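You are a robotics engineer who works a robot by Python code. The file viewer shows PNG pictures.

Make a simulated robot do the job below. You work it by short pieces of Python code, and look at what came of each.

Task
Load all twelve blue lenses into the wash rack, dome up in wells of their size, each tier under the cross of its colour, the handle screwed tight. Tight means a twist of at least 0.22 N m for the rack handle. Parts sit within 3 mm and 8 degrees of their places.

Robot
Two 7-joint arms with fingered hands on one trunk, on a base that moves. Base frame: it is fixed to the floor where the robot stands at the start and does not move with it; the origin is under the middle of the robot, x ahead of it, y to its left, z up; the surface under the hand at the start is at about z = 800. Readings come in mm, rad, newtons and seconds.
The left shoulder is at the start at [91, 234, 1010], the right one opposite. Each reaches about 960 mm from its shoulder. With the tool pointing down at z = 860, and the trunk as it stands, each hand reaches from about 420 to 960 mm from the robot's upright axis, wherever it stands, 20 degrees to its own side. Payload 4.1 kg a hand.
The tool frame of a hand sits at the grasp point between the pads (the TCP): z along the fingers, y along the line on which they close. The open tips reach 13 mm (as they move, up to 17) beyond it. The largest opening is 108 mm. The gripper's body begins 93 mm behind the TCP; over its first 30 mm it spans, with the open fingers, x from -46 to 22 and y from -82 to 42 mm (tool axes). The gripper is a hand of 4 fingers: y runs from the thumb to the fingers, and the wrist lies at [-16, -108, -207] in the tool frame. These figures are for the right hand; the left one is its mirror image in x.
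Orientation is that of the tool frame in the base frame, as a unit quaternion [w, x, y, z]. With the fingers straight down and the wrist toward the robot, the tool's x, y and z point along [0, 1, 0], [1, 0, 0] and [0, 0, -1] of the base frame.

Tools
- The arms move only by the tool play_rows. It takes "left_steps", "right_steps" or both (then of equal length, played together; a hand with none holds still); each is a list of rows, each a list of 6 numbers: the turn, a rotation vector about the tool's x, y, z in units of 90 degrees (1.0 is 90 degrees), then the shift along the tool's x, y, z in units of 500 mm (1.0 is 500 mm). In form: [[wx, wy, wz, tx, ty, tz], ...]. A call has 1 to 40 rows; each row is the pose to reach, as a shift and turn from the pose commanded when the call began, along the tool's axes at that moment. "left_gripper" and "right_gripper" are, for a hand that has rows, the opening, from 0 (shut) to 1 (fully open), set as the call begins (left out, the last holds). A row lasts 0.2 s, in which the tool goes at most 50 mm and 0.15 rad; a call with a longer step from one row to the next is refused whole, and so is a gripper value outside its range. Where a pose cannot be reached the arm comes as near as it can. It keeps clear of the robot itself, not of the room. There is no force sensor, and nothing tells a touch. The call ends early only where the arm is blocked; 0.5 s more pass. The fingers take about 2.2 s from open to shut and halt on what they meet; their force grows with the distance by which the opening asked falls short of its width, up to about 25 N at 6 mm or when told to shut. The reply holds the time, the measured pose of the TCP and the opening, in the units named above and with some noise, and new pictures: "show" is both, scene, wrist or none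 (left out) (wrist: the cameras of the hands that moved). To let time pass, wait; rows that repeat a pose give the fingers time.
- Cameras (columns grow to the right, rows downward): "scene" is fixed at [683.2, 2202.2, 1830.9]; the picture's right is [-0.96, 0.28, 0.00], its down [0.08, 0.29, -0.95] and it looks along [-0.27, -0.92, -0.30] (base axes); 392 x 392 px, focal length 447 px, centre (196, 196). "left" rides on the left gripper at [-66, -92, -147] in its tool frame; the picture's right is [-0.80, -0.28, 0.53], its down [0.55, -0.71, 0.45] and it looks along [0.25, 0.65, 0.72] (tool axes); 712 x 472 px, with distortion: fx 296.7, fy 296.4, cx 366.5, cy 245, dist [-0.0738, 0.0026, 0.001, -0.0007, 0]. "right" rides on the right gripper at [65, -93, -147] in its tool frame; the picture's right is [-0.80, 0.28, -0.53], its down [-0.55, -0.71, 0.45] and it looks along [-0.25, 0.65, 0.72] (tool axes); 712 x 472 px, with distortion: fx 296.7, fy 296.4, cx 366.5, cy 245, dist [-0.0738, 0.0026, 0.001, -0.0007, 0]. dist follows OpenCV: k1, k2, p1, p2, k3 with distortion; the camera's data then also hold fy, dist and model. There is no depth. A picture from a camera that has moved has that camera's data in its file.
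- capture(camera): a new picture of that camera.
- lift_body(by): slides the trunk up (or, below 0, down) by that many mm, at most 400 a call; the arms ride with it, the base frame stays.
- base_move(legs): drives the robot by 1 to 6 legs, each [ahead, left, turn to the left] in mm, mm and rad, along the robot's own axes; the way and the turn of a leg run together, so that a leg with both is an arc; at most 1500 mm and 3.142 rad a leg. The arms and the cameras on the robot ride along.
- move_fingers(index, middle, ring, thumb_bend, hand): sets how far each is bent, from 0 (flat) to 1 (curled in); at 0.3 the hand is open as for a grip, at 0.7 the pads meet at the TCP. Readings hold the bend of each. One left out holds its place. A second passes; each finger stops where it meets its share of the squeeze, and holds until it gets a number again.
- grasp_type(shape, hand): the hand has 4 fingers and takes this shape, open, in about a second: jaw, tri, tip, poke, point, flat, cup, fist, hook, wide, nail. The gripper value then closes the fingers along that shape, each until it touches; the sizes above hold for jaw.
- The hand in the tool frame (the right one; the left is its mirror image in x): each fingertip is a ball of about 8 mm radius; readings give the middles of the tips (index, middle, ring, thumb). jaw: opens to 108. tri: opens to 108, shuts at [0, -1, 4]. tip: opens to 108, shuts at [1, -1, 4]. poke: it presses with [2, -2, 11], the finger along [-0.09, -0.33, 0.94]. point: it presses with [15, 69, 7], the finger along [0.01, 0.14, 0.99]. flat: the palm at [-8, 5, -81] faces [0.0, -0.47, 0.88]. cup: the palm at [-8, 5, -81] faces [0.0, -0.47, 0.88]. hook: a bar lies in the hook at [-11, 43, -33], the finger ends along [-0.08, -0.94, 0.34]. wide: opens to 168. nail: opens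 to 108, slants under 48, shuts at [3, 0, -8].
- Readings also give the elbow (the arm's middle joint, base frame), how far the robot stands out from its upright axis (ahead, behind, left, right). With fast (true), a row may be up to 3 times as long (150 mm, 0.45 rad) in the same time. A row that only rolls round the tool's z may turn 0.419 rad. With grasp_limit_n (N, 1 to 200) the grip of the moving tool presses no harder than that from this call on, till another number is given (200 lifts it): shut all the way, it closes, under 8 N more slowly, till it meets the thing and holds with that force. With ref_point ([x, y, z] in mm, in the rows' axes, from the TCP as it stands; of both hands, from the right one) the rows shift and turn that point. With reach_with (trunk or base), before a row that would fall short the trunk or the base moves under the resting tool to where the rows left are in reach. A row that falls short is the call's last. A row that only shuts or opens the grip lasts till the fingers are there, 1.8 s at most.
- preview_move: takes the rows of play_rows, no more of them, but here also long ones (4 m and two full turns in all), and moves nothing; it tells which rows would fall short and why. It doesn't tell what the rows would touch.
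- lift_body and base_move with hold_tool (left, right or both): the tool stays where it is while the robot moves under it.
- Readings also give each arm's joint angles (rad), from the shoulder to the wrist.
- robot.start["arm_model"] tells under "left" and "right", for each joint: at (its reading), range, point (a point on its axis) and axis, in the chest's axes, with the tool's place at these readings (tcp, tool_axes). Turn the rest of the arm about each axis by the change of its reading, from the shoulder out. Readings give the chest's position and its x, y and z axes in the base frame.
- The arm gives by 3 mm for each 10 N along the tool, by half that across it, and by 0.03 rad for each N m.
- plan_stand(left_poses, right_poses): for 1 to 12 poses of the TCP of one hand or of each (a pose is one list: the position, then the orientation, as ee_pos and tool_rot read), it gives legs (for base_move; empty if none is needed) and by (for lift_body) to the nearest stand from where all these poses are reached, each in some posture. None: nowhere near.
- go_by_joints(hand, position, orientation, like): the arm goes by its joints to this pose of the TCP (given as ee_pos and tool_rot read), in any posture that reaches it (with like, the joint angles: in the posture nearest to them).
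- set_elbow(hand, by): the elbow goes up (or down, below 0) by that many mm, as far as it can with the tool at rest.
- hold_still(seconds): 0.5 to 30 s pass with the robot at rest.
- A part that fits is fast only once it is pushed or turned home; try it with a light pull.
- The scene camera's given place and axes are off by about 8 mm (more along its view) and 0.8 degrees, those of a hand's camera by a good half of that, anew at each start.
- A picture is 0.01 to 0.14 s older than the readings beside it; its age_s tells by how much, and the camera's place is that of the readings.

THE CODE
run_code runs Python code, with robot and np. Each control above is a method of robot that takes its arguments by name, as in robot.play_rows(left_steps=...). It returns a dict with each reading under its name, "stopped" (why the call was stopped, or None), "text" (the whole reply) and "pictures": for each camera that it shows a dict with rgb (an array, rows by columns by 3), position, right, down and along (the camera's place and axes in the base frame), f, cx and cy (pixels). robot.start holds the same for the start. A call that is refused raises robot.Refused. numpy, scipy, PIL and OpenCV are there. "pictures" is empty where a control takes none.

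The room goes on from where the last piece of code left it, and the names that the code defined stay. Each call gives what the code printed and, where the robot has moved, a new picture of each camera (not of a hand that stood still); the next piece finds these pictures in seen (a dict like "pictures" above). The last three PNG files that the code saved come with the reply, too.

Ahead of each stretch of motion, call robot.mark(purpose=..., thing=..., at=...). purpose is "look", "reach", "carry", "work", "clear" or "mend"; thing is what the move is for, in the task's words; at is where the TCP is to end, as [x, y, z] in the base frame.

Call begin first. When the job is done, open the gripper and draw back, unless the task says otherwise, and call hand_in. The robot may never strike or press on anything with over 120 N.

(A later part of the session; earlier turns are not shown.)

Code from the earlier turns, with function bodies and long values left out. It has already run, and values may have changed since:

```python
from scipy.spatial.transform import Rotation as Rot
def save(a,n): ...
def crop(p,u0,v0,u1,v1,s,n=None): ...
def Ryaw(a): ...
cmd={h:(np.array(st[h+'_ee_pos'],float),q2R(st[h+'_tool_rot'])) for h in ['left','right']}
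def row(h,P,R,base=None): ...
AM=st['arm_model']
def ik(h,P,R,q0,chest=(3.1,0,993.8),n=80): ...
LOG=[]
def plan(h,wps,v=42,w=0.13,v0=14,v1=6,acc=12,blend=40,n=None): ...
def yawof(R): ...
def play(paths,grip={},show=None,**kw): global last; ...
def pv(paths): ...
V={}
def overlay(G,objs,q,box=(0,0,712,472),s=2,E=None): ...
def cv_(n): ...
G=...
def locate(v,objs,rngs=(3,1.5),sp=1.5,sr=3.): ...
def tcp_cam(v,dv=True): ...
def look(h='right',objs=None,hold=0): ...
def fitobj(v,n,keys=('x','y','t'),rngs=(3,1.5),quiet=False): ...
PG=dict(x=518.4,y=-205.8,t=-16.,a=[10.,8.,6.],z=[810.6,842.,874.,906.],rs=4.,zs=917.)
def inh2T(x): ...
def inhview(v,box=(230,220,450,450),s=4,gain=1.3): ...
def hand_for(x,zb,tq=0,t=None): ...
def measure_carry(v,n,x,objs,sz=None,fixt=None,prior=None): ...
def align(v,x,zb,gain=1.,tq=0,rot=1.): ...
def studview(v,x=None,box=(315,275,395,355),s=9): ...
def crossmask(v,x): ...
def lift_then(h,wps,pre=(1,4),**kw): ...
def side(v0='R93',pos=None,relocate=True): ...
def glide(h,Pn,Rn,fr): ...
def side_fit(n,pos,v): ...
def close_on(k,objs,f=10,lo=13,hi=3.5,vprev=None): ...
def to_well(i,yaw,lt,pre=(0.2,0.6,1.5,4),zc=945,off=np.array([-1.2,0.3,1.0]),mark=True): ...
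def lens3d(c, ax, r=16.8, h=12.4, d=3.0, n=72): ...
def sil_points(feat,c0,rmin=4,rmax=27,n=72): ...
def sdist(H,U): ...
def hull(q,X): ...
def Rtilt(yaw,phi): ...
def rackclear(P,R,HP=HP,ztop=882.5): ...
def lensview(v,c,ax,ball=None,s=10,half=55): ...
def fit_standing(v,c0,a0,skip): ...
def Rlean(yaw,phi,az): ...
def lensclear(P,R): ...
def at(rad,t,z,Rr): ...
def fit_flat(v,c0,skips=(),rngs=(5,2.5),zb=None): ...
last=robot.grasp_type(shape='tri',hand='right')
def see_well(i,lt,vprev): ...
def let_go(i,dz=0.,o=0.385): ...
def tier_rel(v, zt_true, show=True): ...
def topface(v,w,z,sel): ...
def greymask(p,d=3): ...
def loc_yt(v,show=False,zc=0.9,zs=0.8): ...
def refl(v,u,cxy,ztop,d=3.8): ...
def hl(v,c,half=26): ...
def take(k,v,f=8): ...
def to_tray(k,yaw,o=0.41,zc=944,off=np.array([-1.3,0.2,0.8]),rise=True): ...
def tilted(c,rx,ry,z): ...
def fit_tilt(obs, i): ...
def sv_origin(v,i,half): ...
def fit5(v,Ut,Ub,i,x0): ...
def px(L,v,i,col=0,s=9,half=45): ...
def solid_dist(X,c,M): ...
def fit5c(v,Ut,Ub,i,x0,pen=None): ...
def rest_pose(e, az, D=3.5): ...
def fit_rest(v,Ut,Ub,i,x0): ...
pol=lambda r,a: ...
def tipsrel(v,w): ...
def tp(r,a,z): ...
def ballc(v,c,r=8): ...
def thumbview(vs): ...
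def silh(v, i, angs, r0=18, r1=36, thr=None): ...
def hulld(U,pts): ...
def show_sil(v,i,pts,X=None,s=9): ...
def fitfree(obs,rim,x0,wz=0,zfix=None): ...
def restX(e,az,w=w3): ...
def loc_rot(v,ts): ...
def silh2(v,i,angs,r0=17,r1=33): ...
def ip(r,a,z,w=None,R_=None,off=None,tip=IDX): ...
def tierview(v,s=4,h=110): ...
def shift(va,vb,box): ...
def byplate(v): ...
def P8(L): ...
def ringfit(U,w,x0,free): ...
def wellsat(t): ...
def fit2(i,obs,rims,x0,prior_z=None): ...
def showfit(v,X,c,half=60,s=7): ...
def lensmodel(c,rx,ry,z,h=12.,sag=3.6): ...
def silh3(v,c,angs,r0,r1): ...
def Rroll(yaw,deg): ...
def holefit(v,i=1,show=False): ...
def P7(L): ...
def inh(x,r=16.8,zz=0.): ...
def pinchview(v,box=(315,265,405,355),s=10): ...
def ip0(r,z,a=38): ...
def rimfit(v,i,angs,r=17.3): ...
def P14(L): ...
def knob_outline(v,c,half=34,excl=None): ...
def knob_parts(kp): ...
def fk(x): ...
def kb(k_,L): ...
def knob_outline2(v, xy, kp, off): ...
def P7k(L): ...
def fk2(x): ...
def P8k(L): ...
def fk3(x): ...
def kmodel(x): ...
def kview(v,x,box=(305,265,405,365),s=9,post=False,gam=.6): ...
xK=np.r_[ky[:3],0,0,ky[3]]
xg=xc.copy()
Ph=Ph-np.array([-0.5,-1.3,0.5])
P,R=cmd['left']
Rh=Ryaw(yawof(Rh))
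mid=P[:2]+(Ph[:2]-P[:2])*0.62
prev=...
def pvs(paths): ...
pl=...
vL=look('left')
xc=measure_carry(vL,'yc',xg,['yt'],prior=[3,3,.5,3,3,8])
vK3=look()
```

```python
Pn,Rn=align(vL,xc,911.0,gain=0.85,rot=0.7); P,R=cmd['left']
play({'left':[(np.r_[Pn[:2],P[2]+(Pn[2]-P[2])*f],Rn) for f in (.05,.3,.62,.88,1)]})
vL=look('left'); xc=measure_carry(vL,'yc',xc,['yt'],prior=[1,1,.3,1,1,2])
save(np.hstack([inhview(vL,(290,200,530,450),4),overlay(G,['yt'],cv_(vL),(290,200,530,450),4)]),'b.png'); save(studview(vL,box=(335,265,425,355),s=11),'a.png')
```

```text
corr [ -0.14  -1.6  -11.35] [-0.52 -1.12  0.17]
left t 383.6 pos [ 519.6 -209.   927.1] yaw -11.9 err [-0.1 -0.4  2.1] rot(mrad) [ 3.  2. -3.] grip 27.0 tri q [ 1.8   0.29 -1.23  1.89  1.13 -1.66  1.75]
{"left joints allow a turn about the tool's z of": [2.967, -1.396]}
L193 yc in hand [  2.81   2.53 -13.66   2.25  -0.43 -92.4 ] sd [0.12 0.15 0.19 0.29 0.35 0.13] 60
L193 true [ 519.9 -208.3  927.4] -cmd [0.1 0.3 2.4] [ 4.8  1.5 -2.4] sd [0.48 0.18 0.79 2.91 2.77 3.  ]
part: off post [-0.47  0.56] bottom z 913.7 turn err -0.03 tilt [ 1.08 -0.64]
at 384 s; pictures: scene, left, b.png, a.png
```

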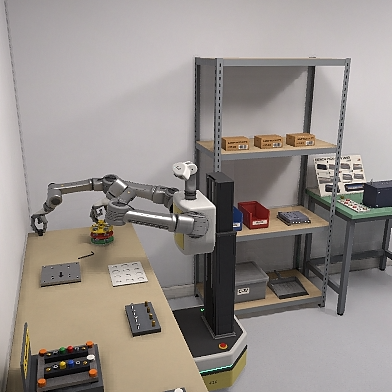

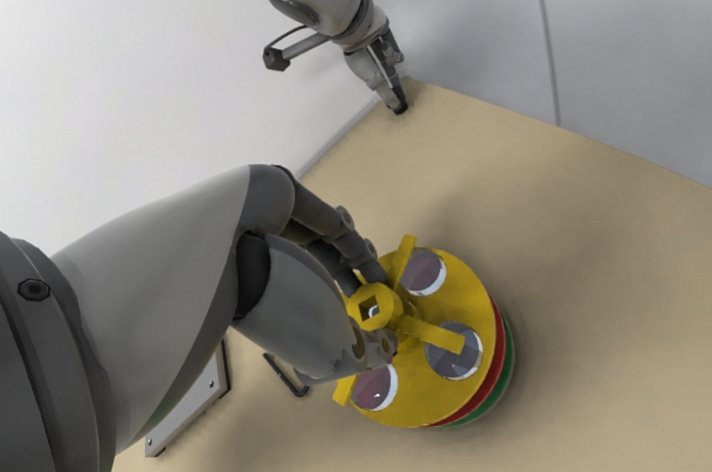

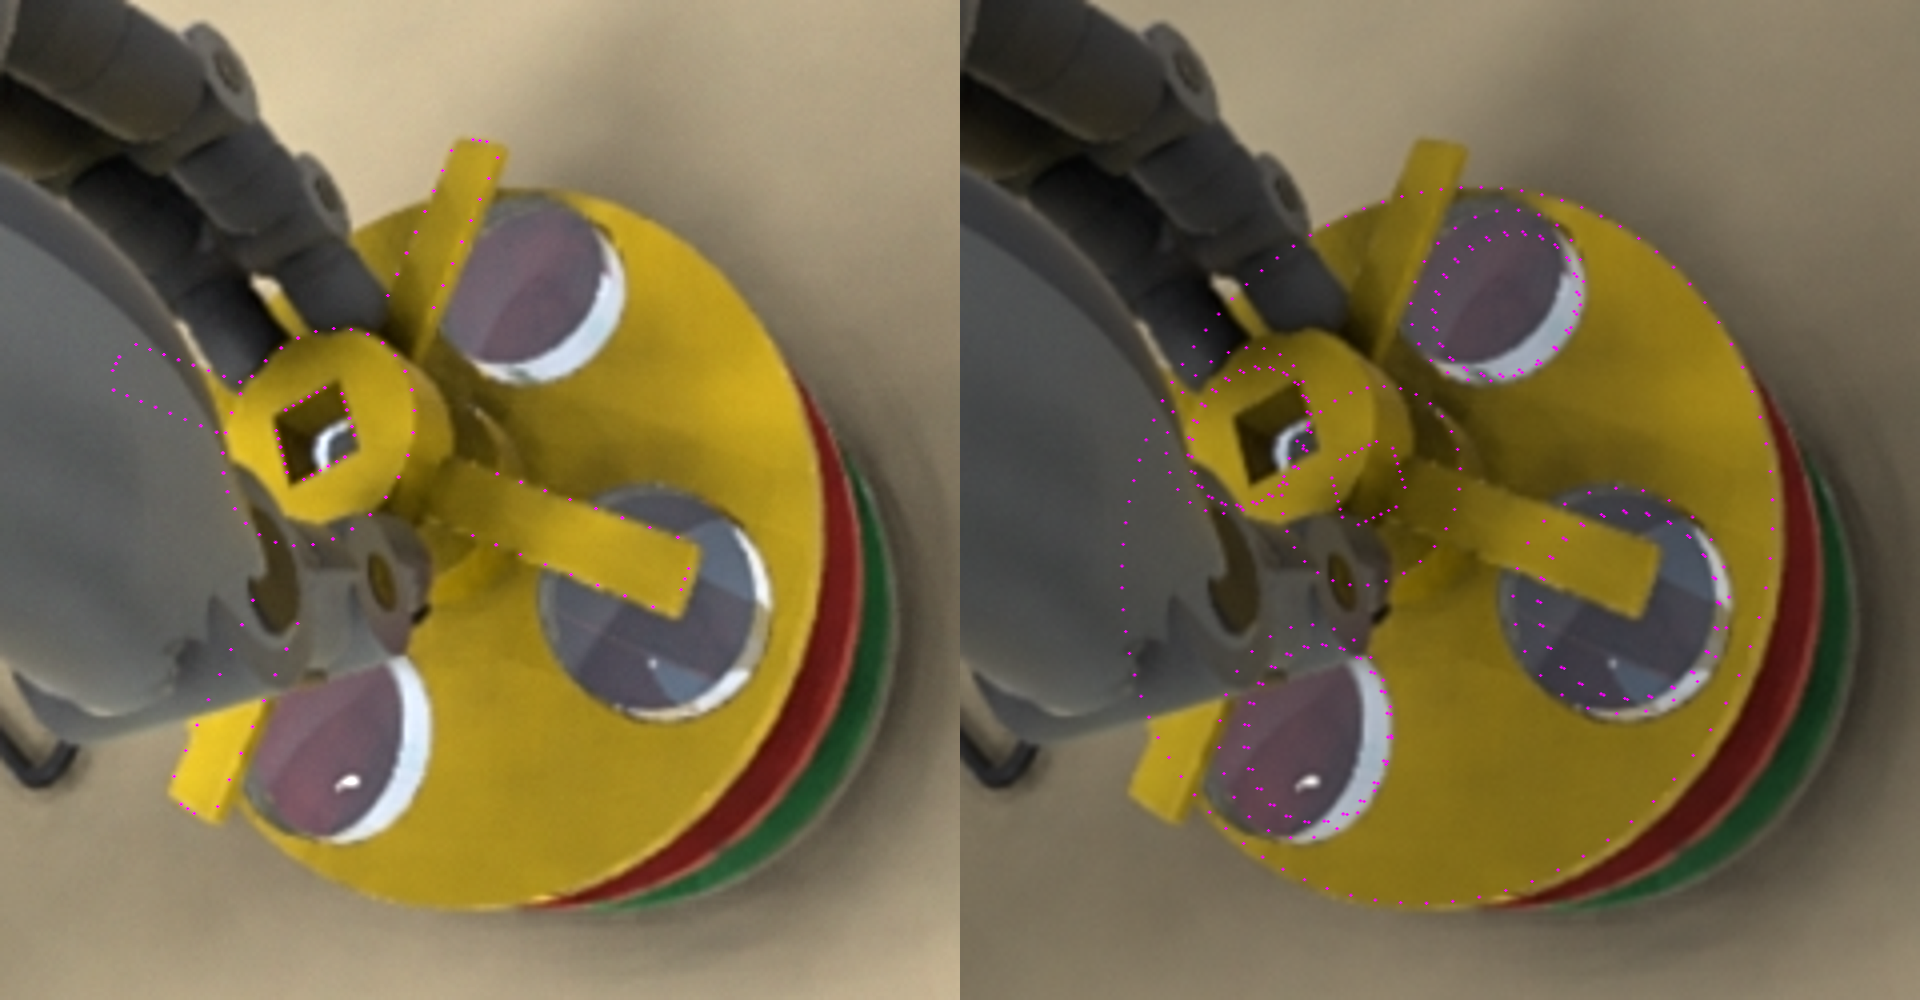

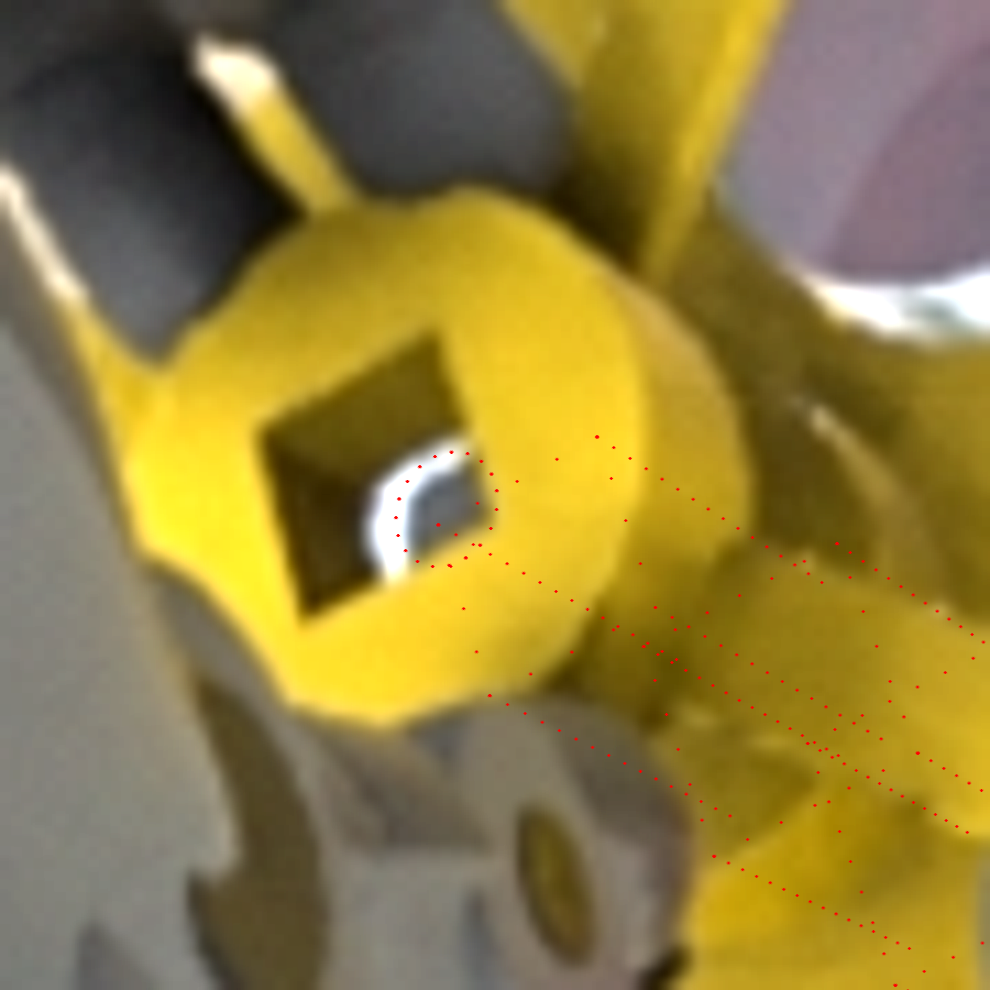

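```python
P,R=cmd['left']; Rn=Rot.from_rotvec(np.radians([-0.3,-0.5,0])).as_matrix()@R
c,M=inh2T(xc); Pn=P+R@c-Rn@c+[0.1,-0.7,0]
play({'left':[(Pn-[0,0,dz],Rn) for dz in (1.0,3.3,5.6,7.4,9.0)]})
vL=look('left'); xc2=measure_carry(vL,'yc',xc,['yt'],prior=[1,1,.5,1,1,2]); print(last['left_fingertips'])
save(np.hstack([inhview(vL,(290,200,530,450),4),overlay(G,['yt'],cv_(vL),(290,200,530,450),4)]),'b.png'); save(studview(vL,box=(335,265,425,355),s=11),'a.png')
```

```text
left t 385.1 pos [ 518.3 -209.6  919.2] yaw -11.8 err [-1.4 -0.4  3.2] rot(mrad) [-1.  3. -1.] grip 27.0 tri q [ 1.78  0.28 -1.24  1.91  1.1  -1.66  1.77]
{"left joints allow a turn about the tool's z of": [3.142, -1.396]}
L194 yc in hand [  2.97   2.59 -13.56   1.97  -0.7  -92.77] sd [0.14 0.17 0.24 0.33 0.42 0.12] 58
L194 true [ 519.3 -209.2  918.2] -cmd [-0.4 -0.   2.2] [-1.4  0.6 -3. ] sd [0.76 0.17 0.92 2.95 2.86 3.  ]
part: off post [-0.96 -0.4 ] bottom z 904.6 turn err -0.45 tilt [ 0.21 -0.19]
[[-9.6, 19.5, 3.9], [8.6, 21.6, 4.9], [27.5, -3.6, -70.8], [1.1, -22.8, 2.4]]
at 385 s; pictures: scene, left, b.png, a.png
```

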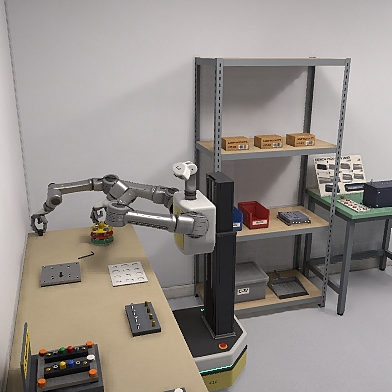

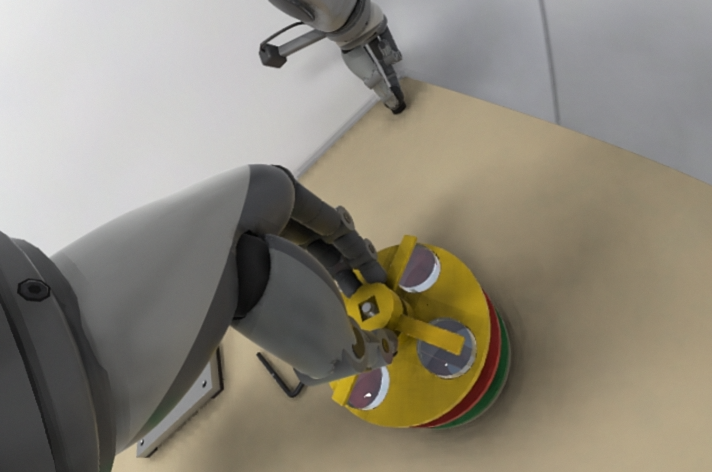

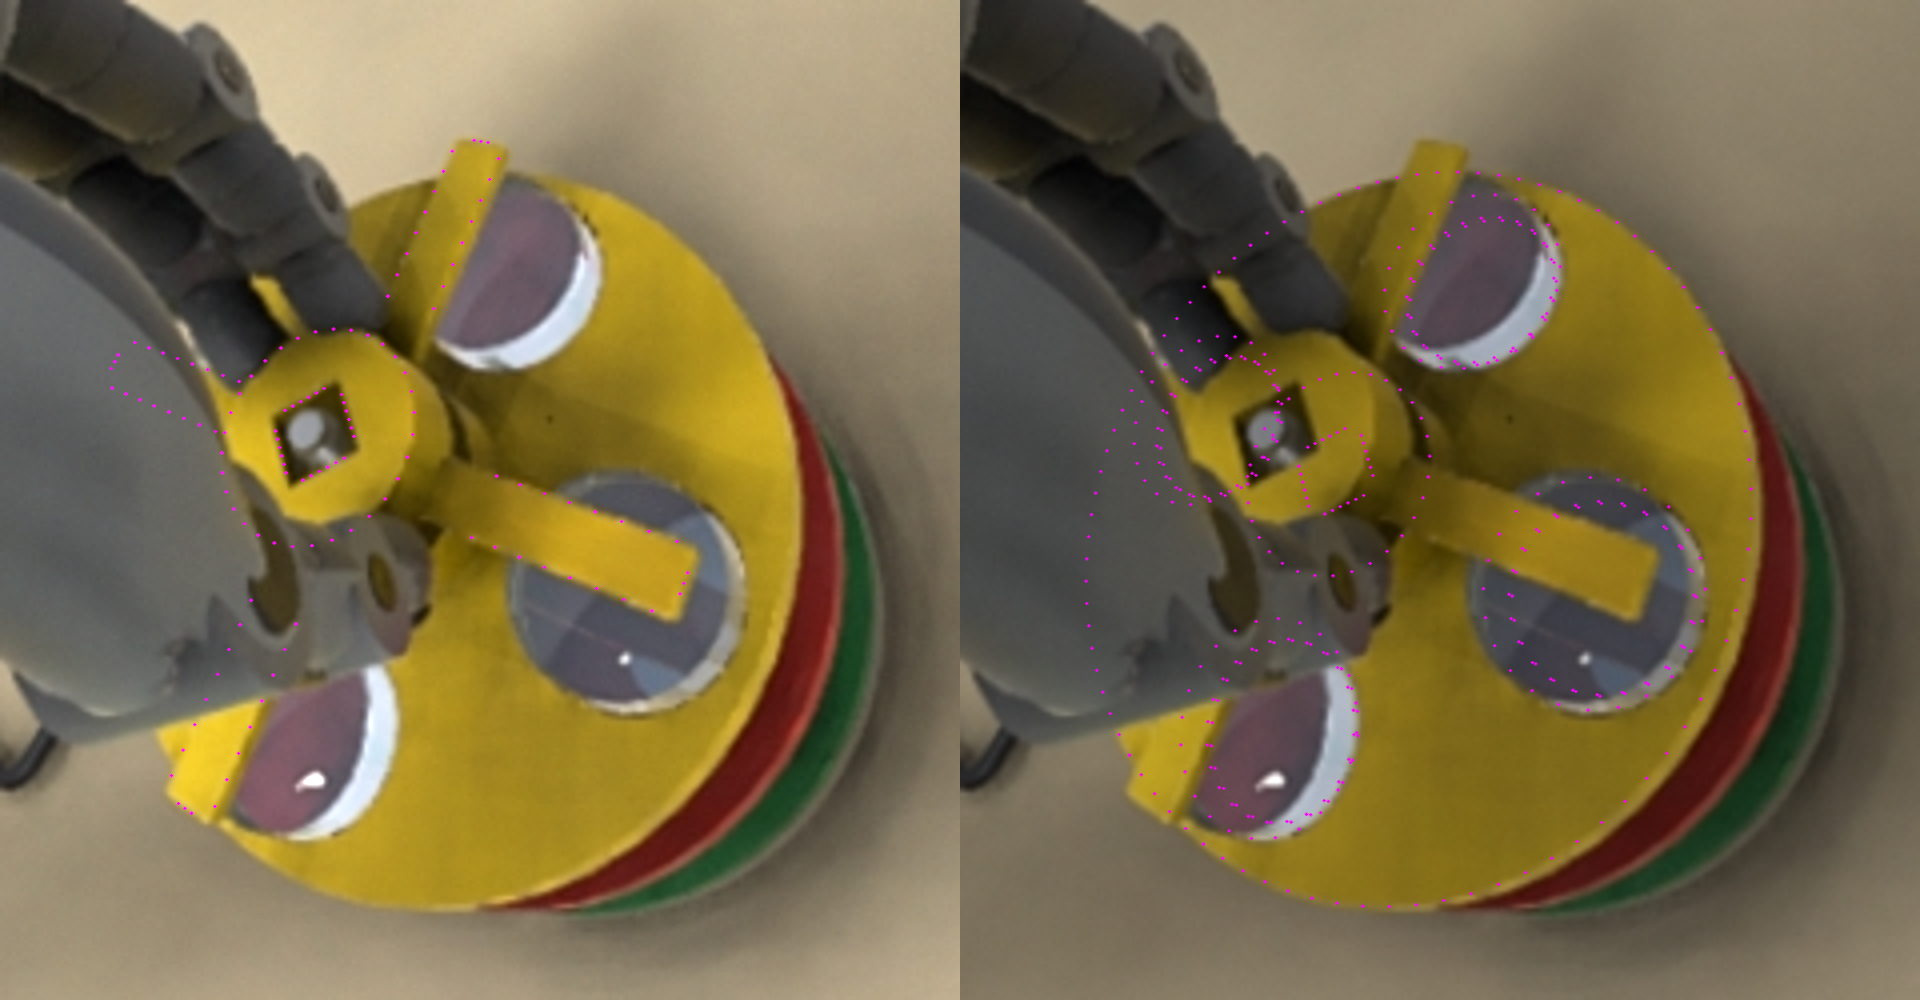

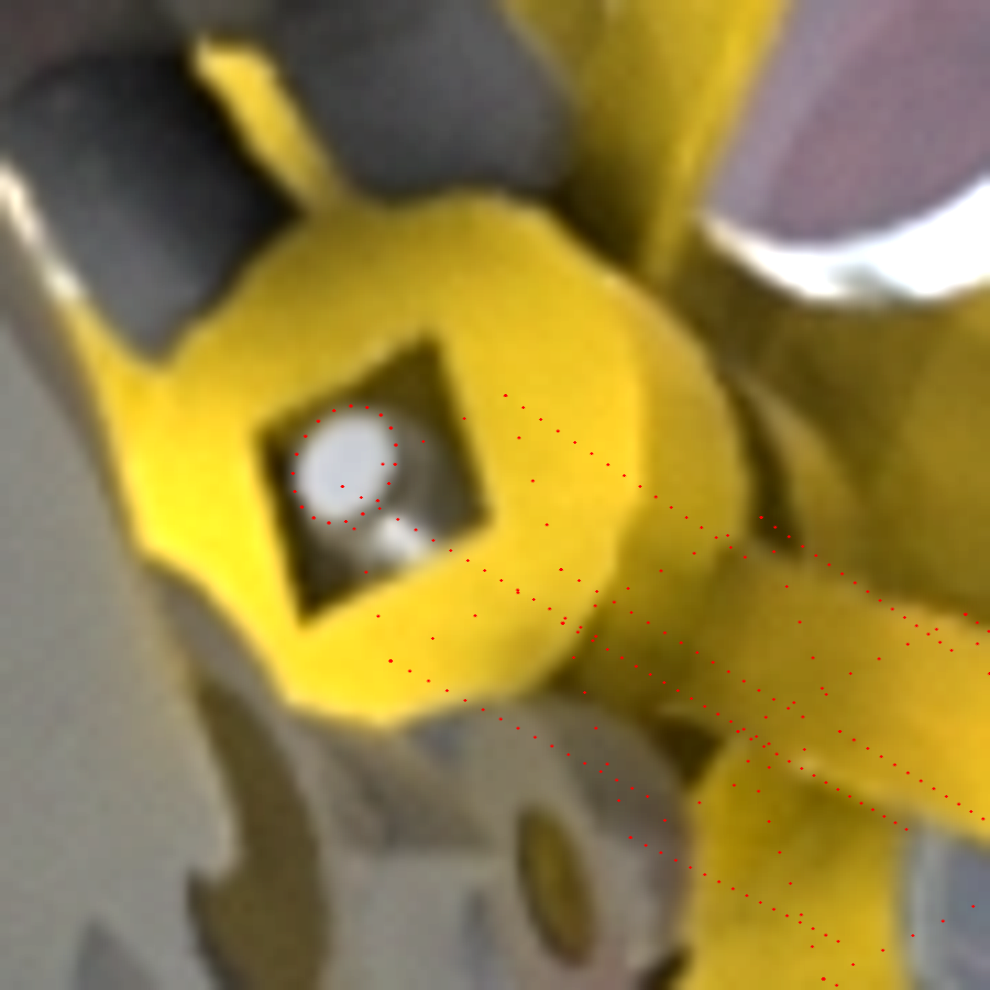

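```python
P,R=cmd['left']
play({'left':[(P+[0.2,0.15,-dz],R) for dz in (1.8,4.2,6.3,7.8,8.8)]})
vL=look('left'); xc3=measure_carry(vL,'yc',xc2,['yt'],prior=[1,1,.8,1,1,2]); print(last['left_fingertips'])
save(np.hstack([inhview(vL,(290,200,530,450),4),overlay(G,['yt'],cv_(vL),(290,200,530,450),4)]),'b.png'); save(studview(vL,box=(335,265,425,355),s=11),'a.png')
```

```text
left t 386.6 pos [ 518.9 -210.8  911.3] yaw -11.8 err [-1.  -1.7  4.1] rot(mrad) [-4.  0. -3.] grip 28.6 tri q [ 1.77  0.28 -1.25  1.91  1.08 -1.65  1.78]
{"left joints allow a turn about the tool's z of": [3.142, -1.396]}
L195 yc in hand [  3.1    2.87 -13.1    2.66  -1.34 -92.91] sd [0.15 0.19 0.26 0.32 0.43 0.13] 55
L195 true [ 520.4 -209.6  911. ] -cmd [ 0.4 -0.6  3.8] [-2.1 -2.4 -2.5] sd [0.27 0.14 0.4  2.97 2.94 3.  ]
part: off post [-0.11 -0.62] bottom z 897.8 turn err -0.54 tilt [ 0.57 -0.92]
[[-9.6, 19.5, 3.9], [9.6, 21.3, 3.8], [27.5, -3.6, -70.8], [0.9, -24.4, 3.3]]
at 387 s; pictures: scene, left, b.png, a.png
```

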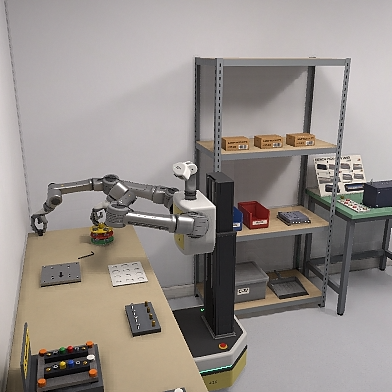

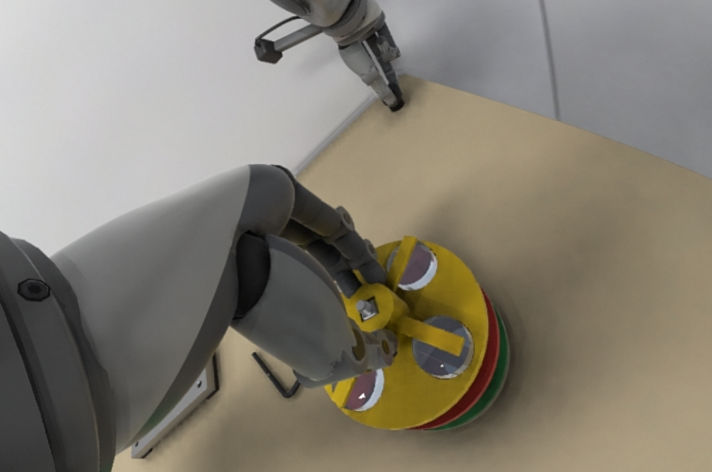

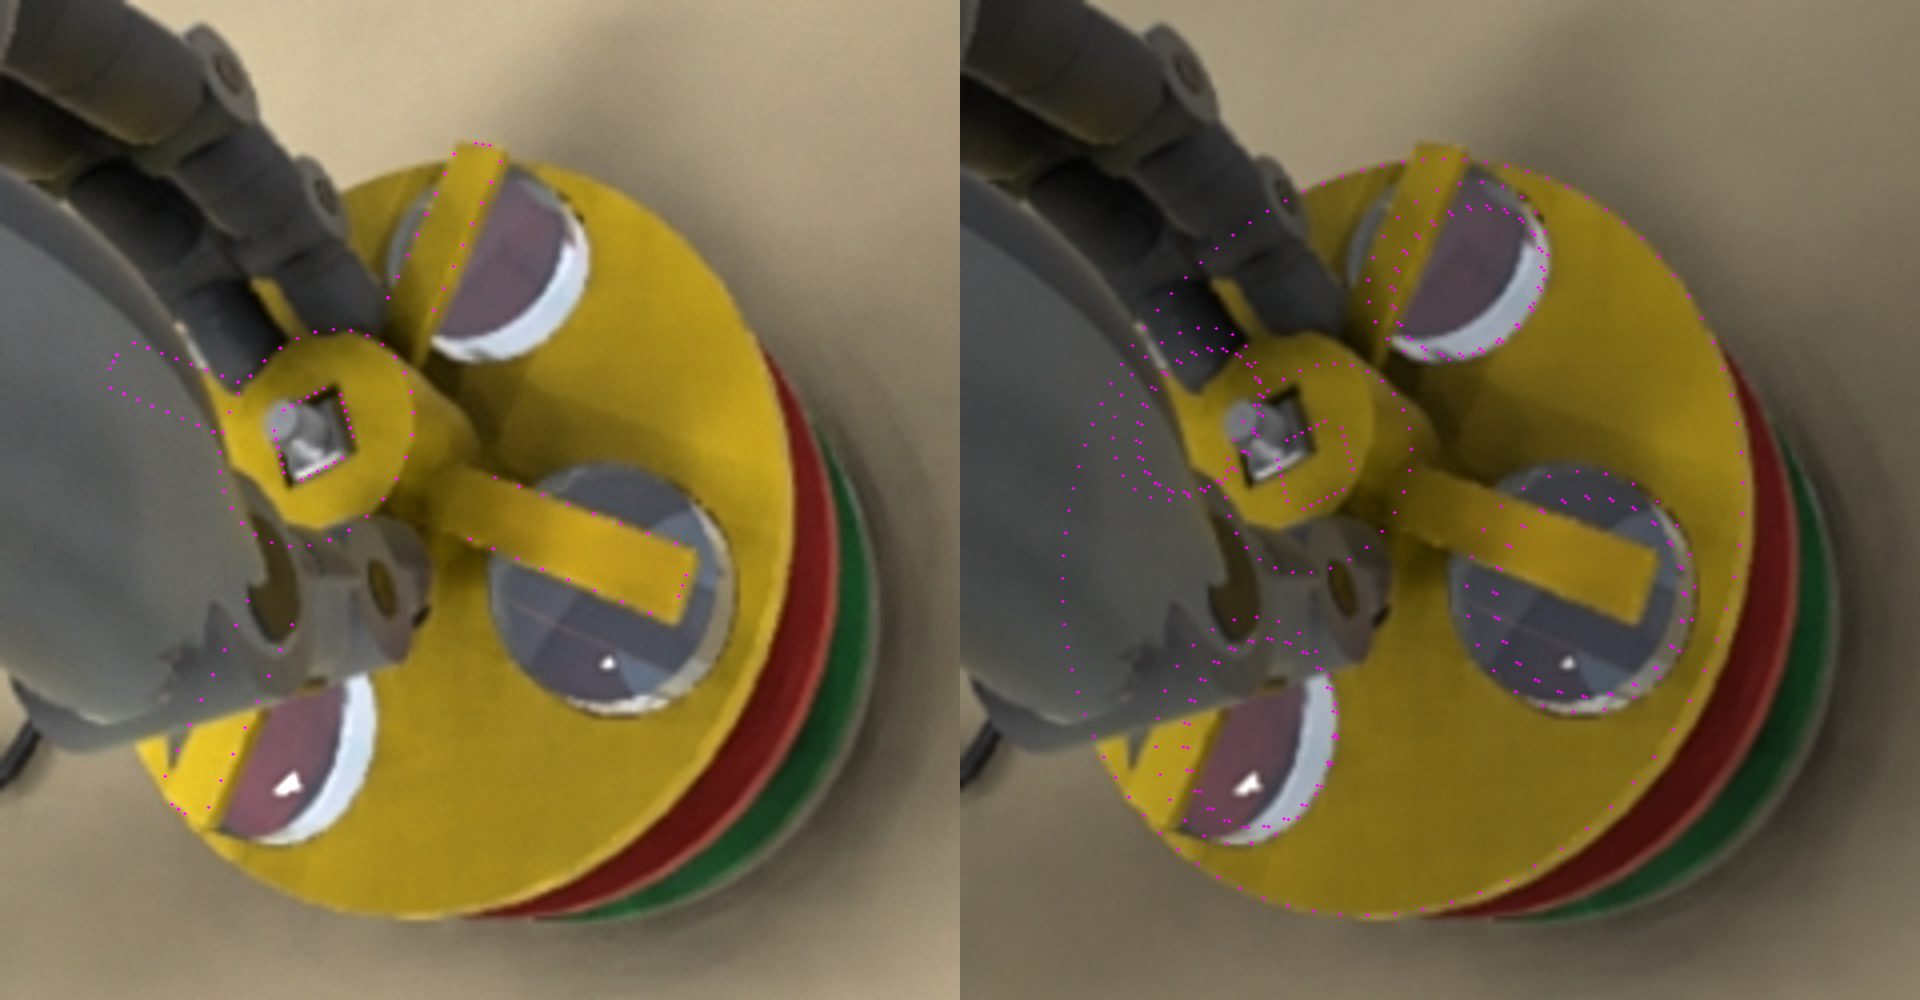

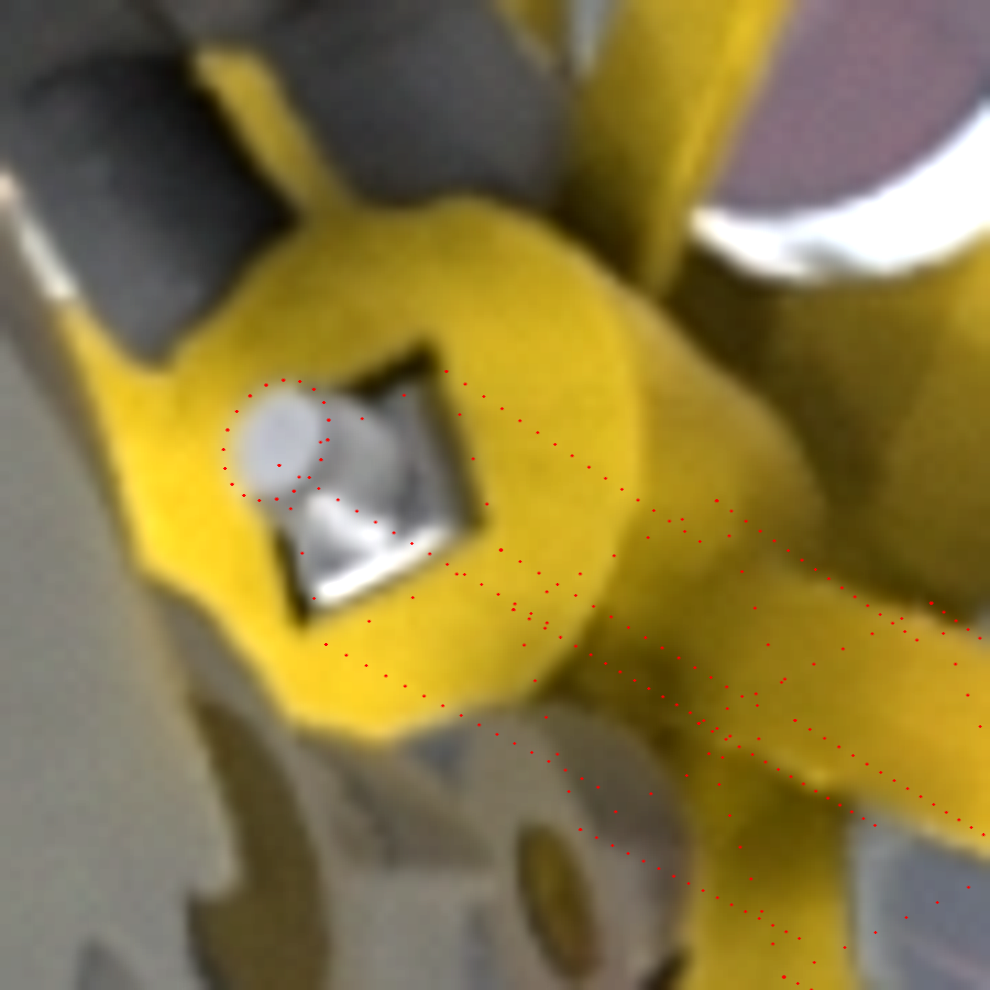

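```python
P,R=cmd['left']
robot.mark(purpose='clear',thing='yellow cross',at=[float(P[0]),float(P[1]),965.])
play({'left':[(P,R),(P,R)]},grip={'left':0.42})
p=plan('left',[(np.r_[P[:2],965.],R)],v=25,v0=6)
if pv({'left':p}): play({'left':p})
print(last['left_grip_width'])
vL2=look('left')
save(crop(V[vL2],0,0,712,472,2),'a.png')
```

```text
left t 388.5 pos [ 519.1 -211.3  909. ] yaw -11.8 err [-0.8 -2.2  1.8] rot(mrad) [-6.  2. -1.] grip 45.0 tri q [ 1.77  0.28 -1.26  1.91  1.08 -1.65  1.78]
{"left joints allow a turn about the tool's z of": [3.142, -1.396]}
4 rows OK
left t 389.9 pos [ 518.8 -211.1  966.6] yaw -11.8 err [-1.1 -2.   1.6] rot(mrad) [-6.  2. -3.] grip 45.0 tri q [ 1.85  0.3  -1.18  1.87  1.18 -1.68  1.72]
{"left joints allow a turn about the tool's z of": [2.967, -1.222]}
45.0
at 390 s; pictures: scene, left, a.png
```

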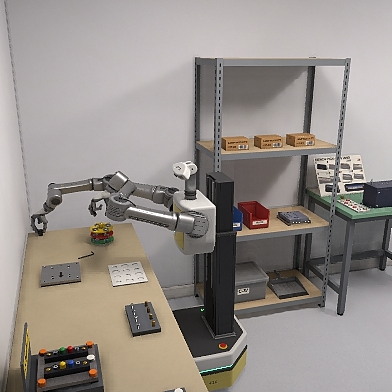

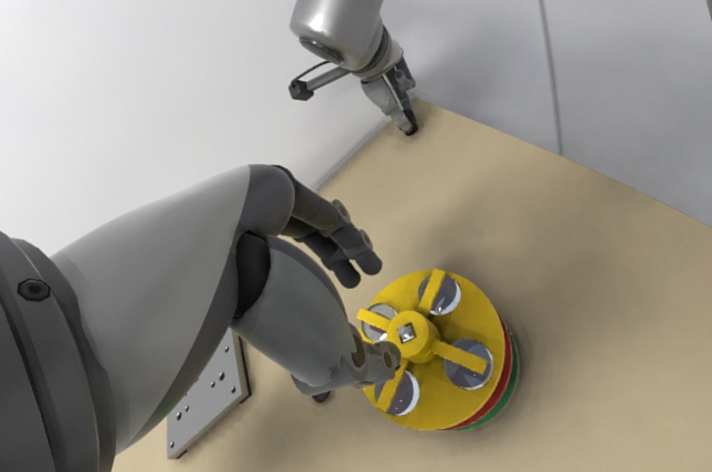

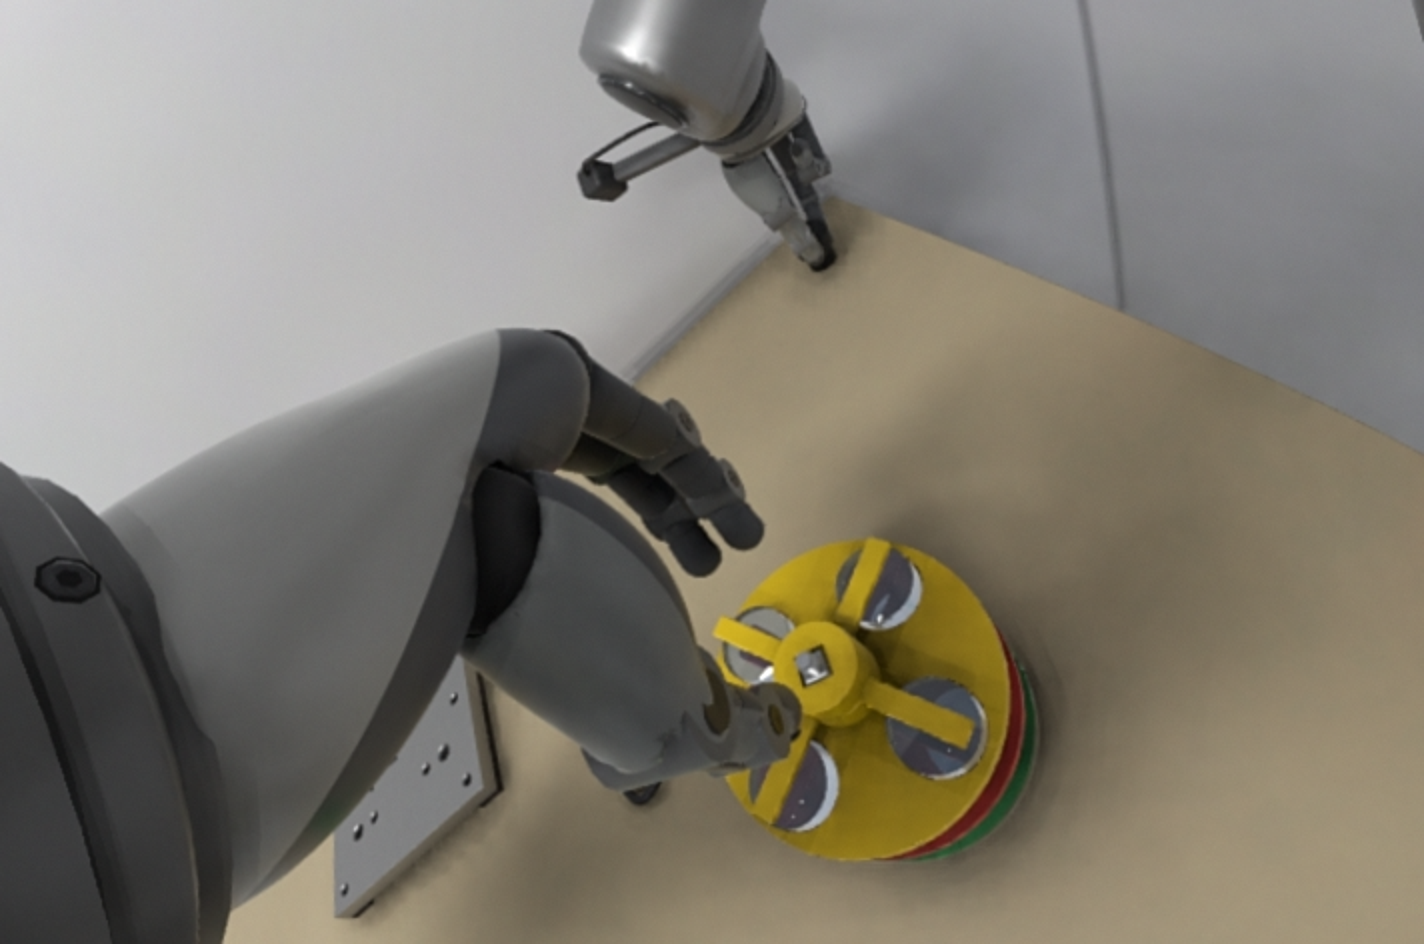

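```python
G['yc_x'],G['yc_y'],G['yc_t']=PG['x'],PG['y'],PG['t']
G['yc_z']=896.7; G['yc_rx']=0.; G['yc_ry']=0.
print([k for k in G if k.startswith(('rc','yc'))])
x,sd=locate(vL2,['yt']); print(x.round(2),np.round(sd,2))
Pt,Rt=tcp_cam(vL2); print(Pt-cmd['left'][0])
box=(340,255,540,440)
save(overlay(G,['yt','yc'],cv_(vL2),box,6),'a.png')
save(crop(V[vL2],*box,6),'b.png')
```

```text
['rcL', 'ycL', 'yc_x', 'yc_y', 'yc_t', 'rc_x', 'rc_y', 'rc_t', 'rc_z', 'rc_rx', 'rc_ry', 'yc_z', 'yc_rx', 'yc_ry']
[ 1.53  0.93  0.87 -1.18 -0.54 -0.03] [0.31 0.27 0.37 2.75 2.77 3.  ]
[-0.09139084 -0.78323814  2.15045625]
at 390 s; pictures: a.png, b.png
```

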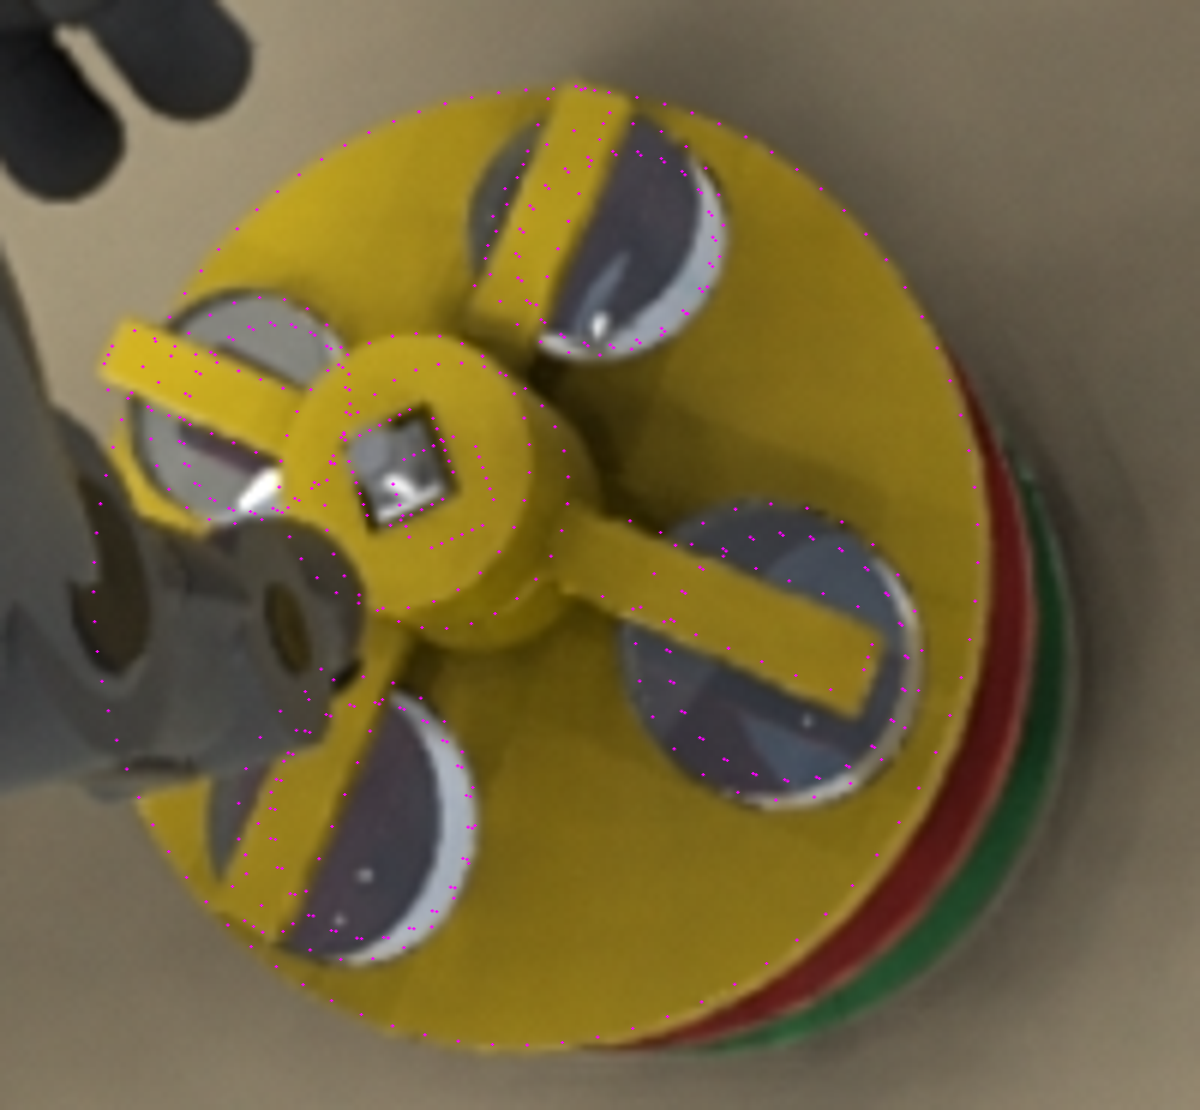

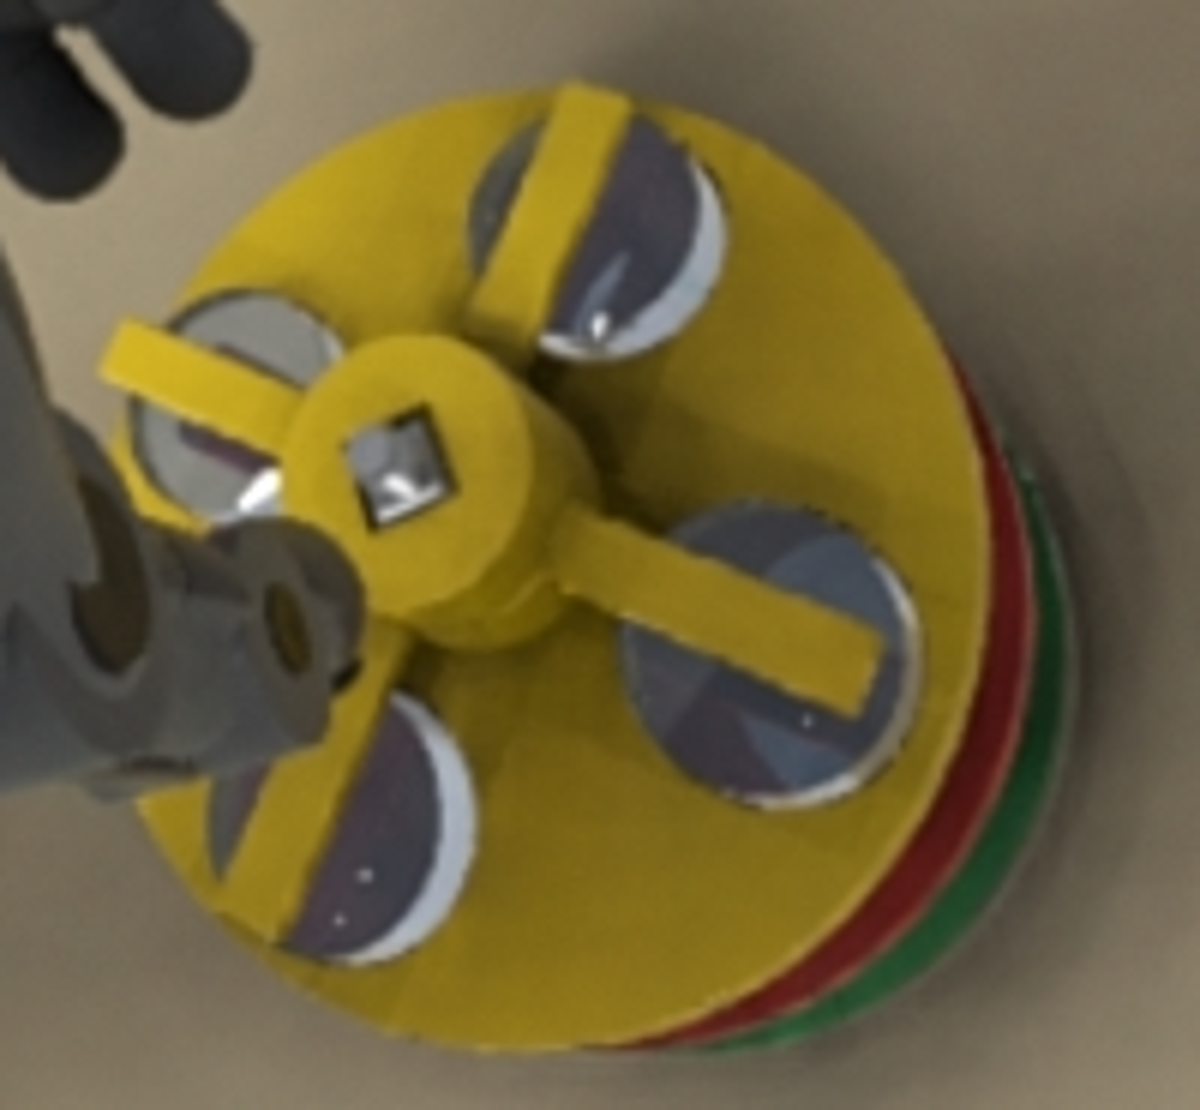

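```python
g0=dict(G); fitobj(vL2,'yc',('x','y','z','t')); 
print([(np.round(j['range'],2)) for j in AM['right']['joints']] if 'joints' in AM['right'] else AM['right'].keys())
for end,yw in (((545,50,945),-70),((570,60,950),-60),((590,80,950),-50)):
    pl_=plan('left',[(np.array(end,float),Ryaw(yw))],v=42,v0=10)
    print(end,yw,len(pl_),pvs({'left':pl_}))
for yw in (0,15,30):
    pr_=lift_then('right',[(np.array([845,-390,890.]),Ryaw(-28)),(np.array([700,-310,975.]),Ryaw((yw-30)/2)),(np.array([518.7,-205.6,965.]),Ryaw(yw))],pre=(2,8))
    print(yw,len(pr_),pvs({'right':pr_}))
```

```text
yc {'x': 517.49, 'y': -205.9, 'z': 898.84, 't': -15.67} moved [-1.21 -0.3   2.14 -1.47] sd [0.3  0.12 0.56 0.08] 93 0.18
dict_keys(['at', 'range', 'point', 'axis', 'slides', 'tcp', 'tool_axes'])
(545, 50, 945) -70 11 every row is in reach
(570, 60, 950) -60 10 every row is in reach
(590, 80, 950) -50 11 every row is in reach
0 16 right hand would fall short: row 13, 14, 15, 16 (row 13: the arm would meet the other arm; short by 19.0 mm and 0.017 rad; the last pose is in reach with the trunk moved by -150.0 mm; with reach_with the robot looks for a place fr
15 16 right hand would fall short: row 13, 14, 15, 16 (row 13: the arm would meet the other arm; short by 32.0 mm and 0.052 rad; the last pose is in reach with the trunk moved by -150.0 mm; with reach_with the robot looks for a place fr
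30 16 right hand would fall short: row 13, 14, 15, 16 (row 13: the arm would meet the other arm; short by 24.0 mm and 0.07 rad; the last pose is in reach with the trunk moved by -100.0 mm; with reach_with the robot looks for a place fro
at 390 s; pictures: scene
```

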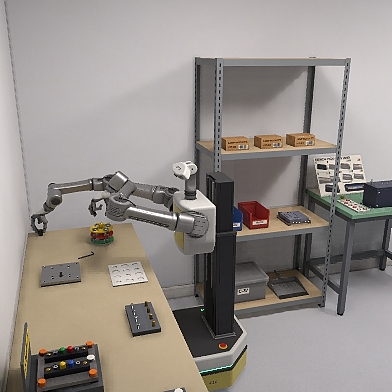

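```python
G.update(g0); fitobj(vL2,'yc',('z','t')); G.update(g0)
print(np.round(AM['right']['range'],2))
q=np.array(last['right_joint angles'])
for yw in range(45,-331,-15):
    q,e,m,j,el=ik('right',(518.7,-205.6,945),Ryaw(yw),q)
    print(yw,q.round(2),round(e,1),round(m,2),j,el.round(0))
pl_=plan('left',[(np.array([550,55,945.]),Ryaw(-70))],v=42,v0=10)
for yw in (0,15,30):
    pr_=lift_then('right',[(np.array([845,-390,890.]),Ryaw(-28)),(np.array([700,-310,975.]),Ryaw((yw-30)/2)),(np.array([518.7,-205.6,965.]),Ryaw(yw))],pre=(2,8))
    print(yw,len(pr_),pvs({'right':pr_,'left':pl_}))
```

```text
yc {'z': 896.78, 't': -15.69} moved [ 0.08 -1.49] sd [0.18 0.13] 92 0.31
[[-1.15  2.97]
 [-0.4   2.57]
 [-2.57  2.57]
 [ 0.03  2.51]
 [-2.86  2.86]
 [-2.01  2.01]
 [-3.    3.  ]]
45 [ 1.05  1.25 -0.5   1.95 -1.51  1.39 -3.  ] 0.0 0.0 7 [ 306. -552. 1006.]
30 [ 1.26  1.38 -0.77  2.03 -1.57  1.28 -2.67] 0.0 0.33 7 [ 286. -559. 1068.]
15 [ 1.48  1.41 -1.01  2.09 -1.66  1.3  -2.31] 0.0 0.42 4 [ 285. -550. 1112.]
0 [ 1.73  1.39 -1.28  2.12 -1.71  1.35 -1.97] 0.0 0.39 4 [ 289. -531. 1155.]
-15 [ 1.99  1.32 -1.58  2.12 -1.71  1.4  -1.66] 0.0 0.39 4 [ 294. -500. 1204.]
-30 [ 2.16  1.22 -1.79  2.08 -1.66  1.45 -1.38] 0.0 0.43 4 [ 302. -463. 1243.]
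-45 [ 2.24  1.12 -1.9   2.02 -1.57  1.51 -1.15] 0.0 0.49 4 [ 312. -429. 1266.]
-60 [ 2.28  1.04 -1.99  1.94 -1.46  1.57 -0.96] 0.0 0.43 6 [ 322. -398. 1279.]
-75 [ 2.3   0.96 -2.06  1.86 -1.34  1.63 -0.78] 0.0 0.38 6 [ 332. -373. 1286.]
-90 [ 2.3   0.91 -2.12  1.77 -1.21  1.68 -0.62] 0.0 0.33 6 [ 341. -355. 1287.]
-105 [ 2.29  0.87 -2.17  1.68 -1.08  1.73 -0.46] 0.0 0.28 6 [ 350. -344. 1282.]
-120 [ 2.26  0.85 -2.2   1.6  -0.96  1.78 -0.29] 0.0 0.23 6 [ 359. -340. 1275.]
-135 [ 2.22  0.85 -2.21  1.54 -0.84  1.81 -0.11] 0.0 0.19 6 [ 367. -345. 1264.]
-150 [ 2.18  0.88 -2.21  1.49 -0.73  1.83  0.09] 0.0 0.17 6 [ 372. -356. 1251.]
-165 [ 2.12  0.92 -2.17  1.46 -0.64  1.83  0.32] 0.0 0.18 6 [ 375. -375. 1235.]
-180 [ 2.06  0.97 -2.11  1.45 -0.57  1.79  0.56] 0.0 0.21 6 [ 374. -399. 1218.]
-195 [ 1.99  1.04 -2.02  1.46 -0.52  1.73  0.81] 0.0 0.28 6 [ 369. -425. 1200.]
-210 [ 1.91  1.12 -1.92  1.5  -0.51  1.64  1.06] 0.0 0.37 6 [ 359. -453. 1181.]
-225 [ 1.84  1.19 -1.81  1.55 -0.52  1.52  1.31] 0.0 0.48 6 [ 345. -479. 1165.]
-240 [ 1.78  1.27 -1.72  1.61 -0.55  1.39  1.55] 0.0 0.62 6 [ 328. -503. 1152.]
-255 [ 1.73  1.34 -1.64  1.69 -0.61  1.25  1.8 ] 0.0 0.76 6 [ 308. -523. 1144.]
-270 [ 1.71  1.41 -1.6   1.77 -0.69  1.11  2.07] 0.0 0.74 4 [ 288. -538. 1141.]
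-285 [ 1.76  1.47 -1.65  1.85 -0.79  0.96  2.35] 0.0 0.65 7 [ 267. -547. 1151.]
-300 [ 2.01  1.5  -1.93  1.94 -0.87  0.78  2.63] 0.0 0.37 7 [ 244. -542. 1185.]
-315 [ 2.36  1.45 -2.34  2.01 -0.94  0.6   2.94] 0.0 0.06 7 [ 225. -520. 1237.]
-330 [ 2.76  1.23 -2.57  2.12 -0.92  0.33  3.  ] 175.9 0.0 3 [ 192. -448. 1327.]
0 16 every row is in reach
15 16 every row is in reach
30 16 every row is in reach
at 390 s; pictures: scene
```

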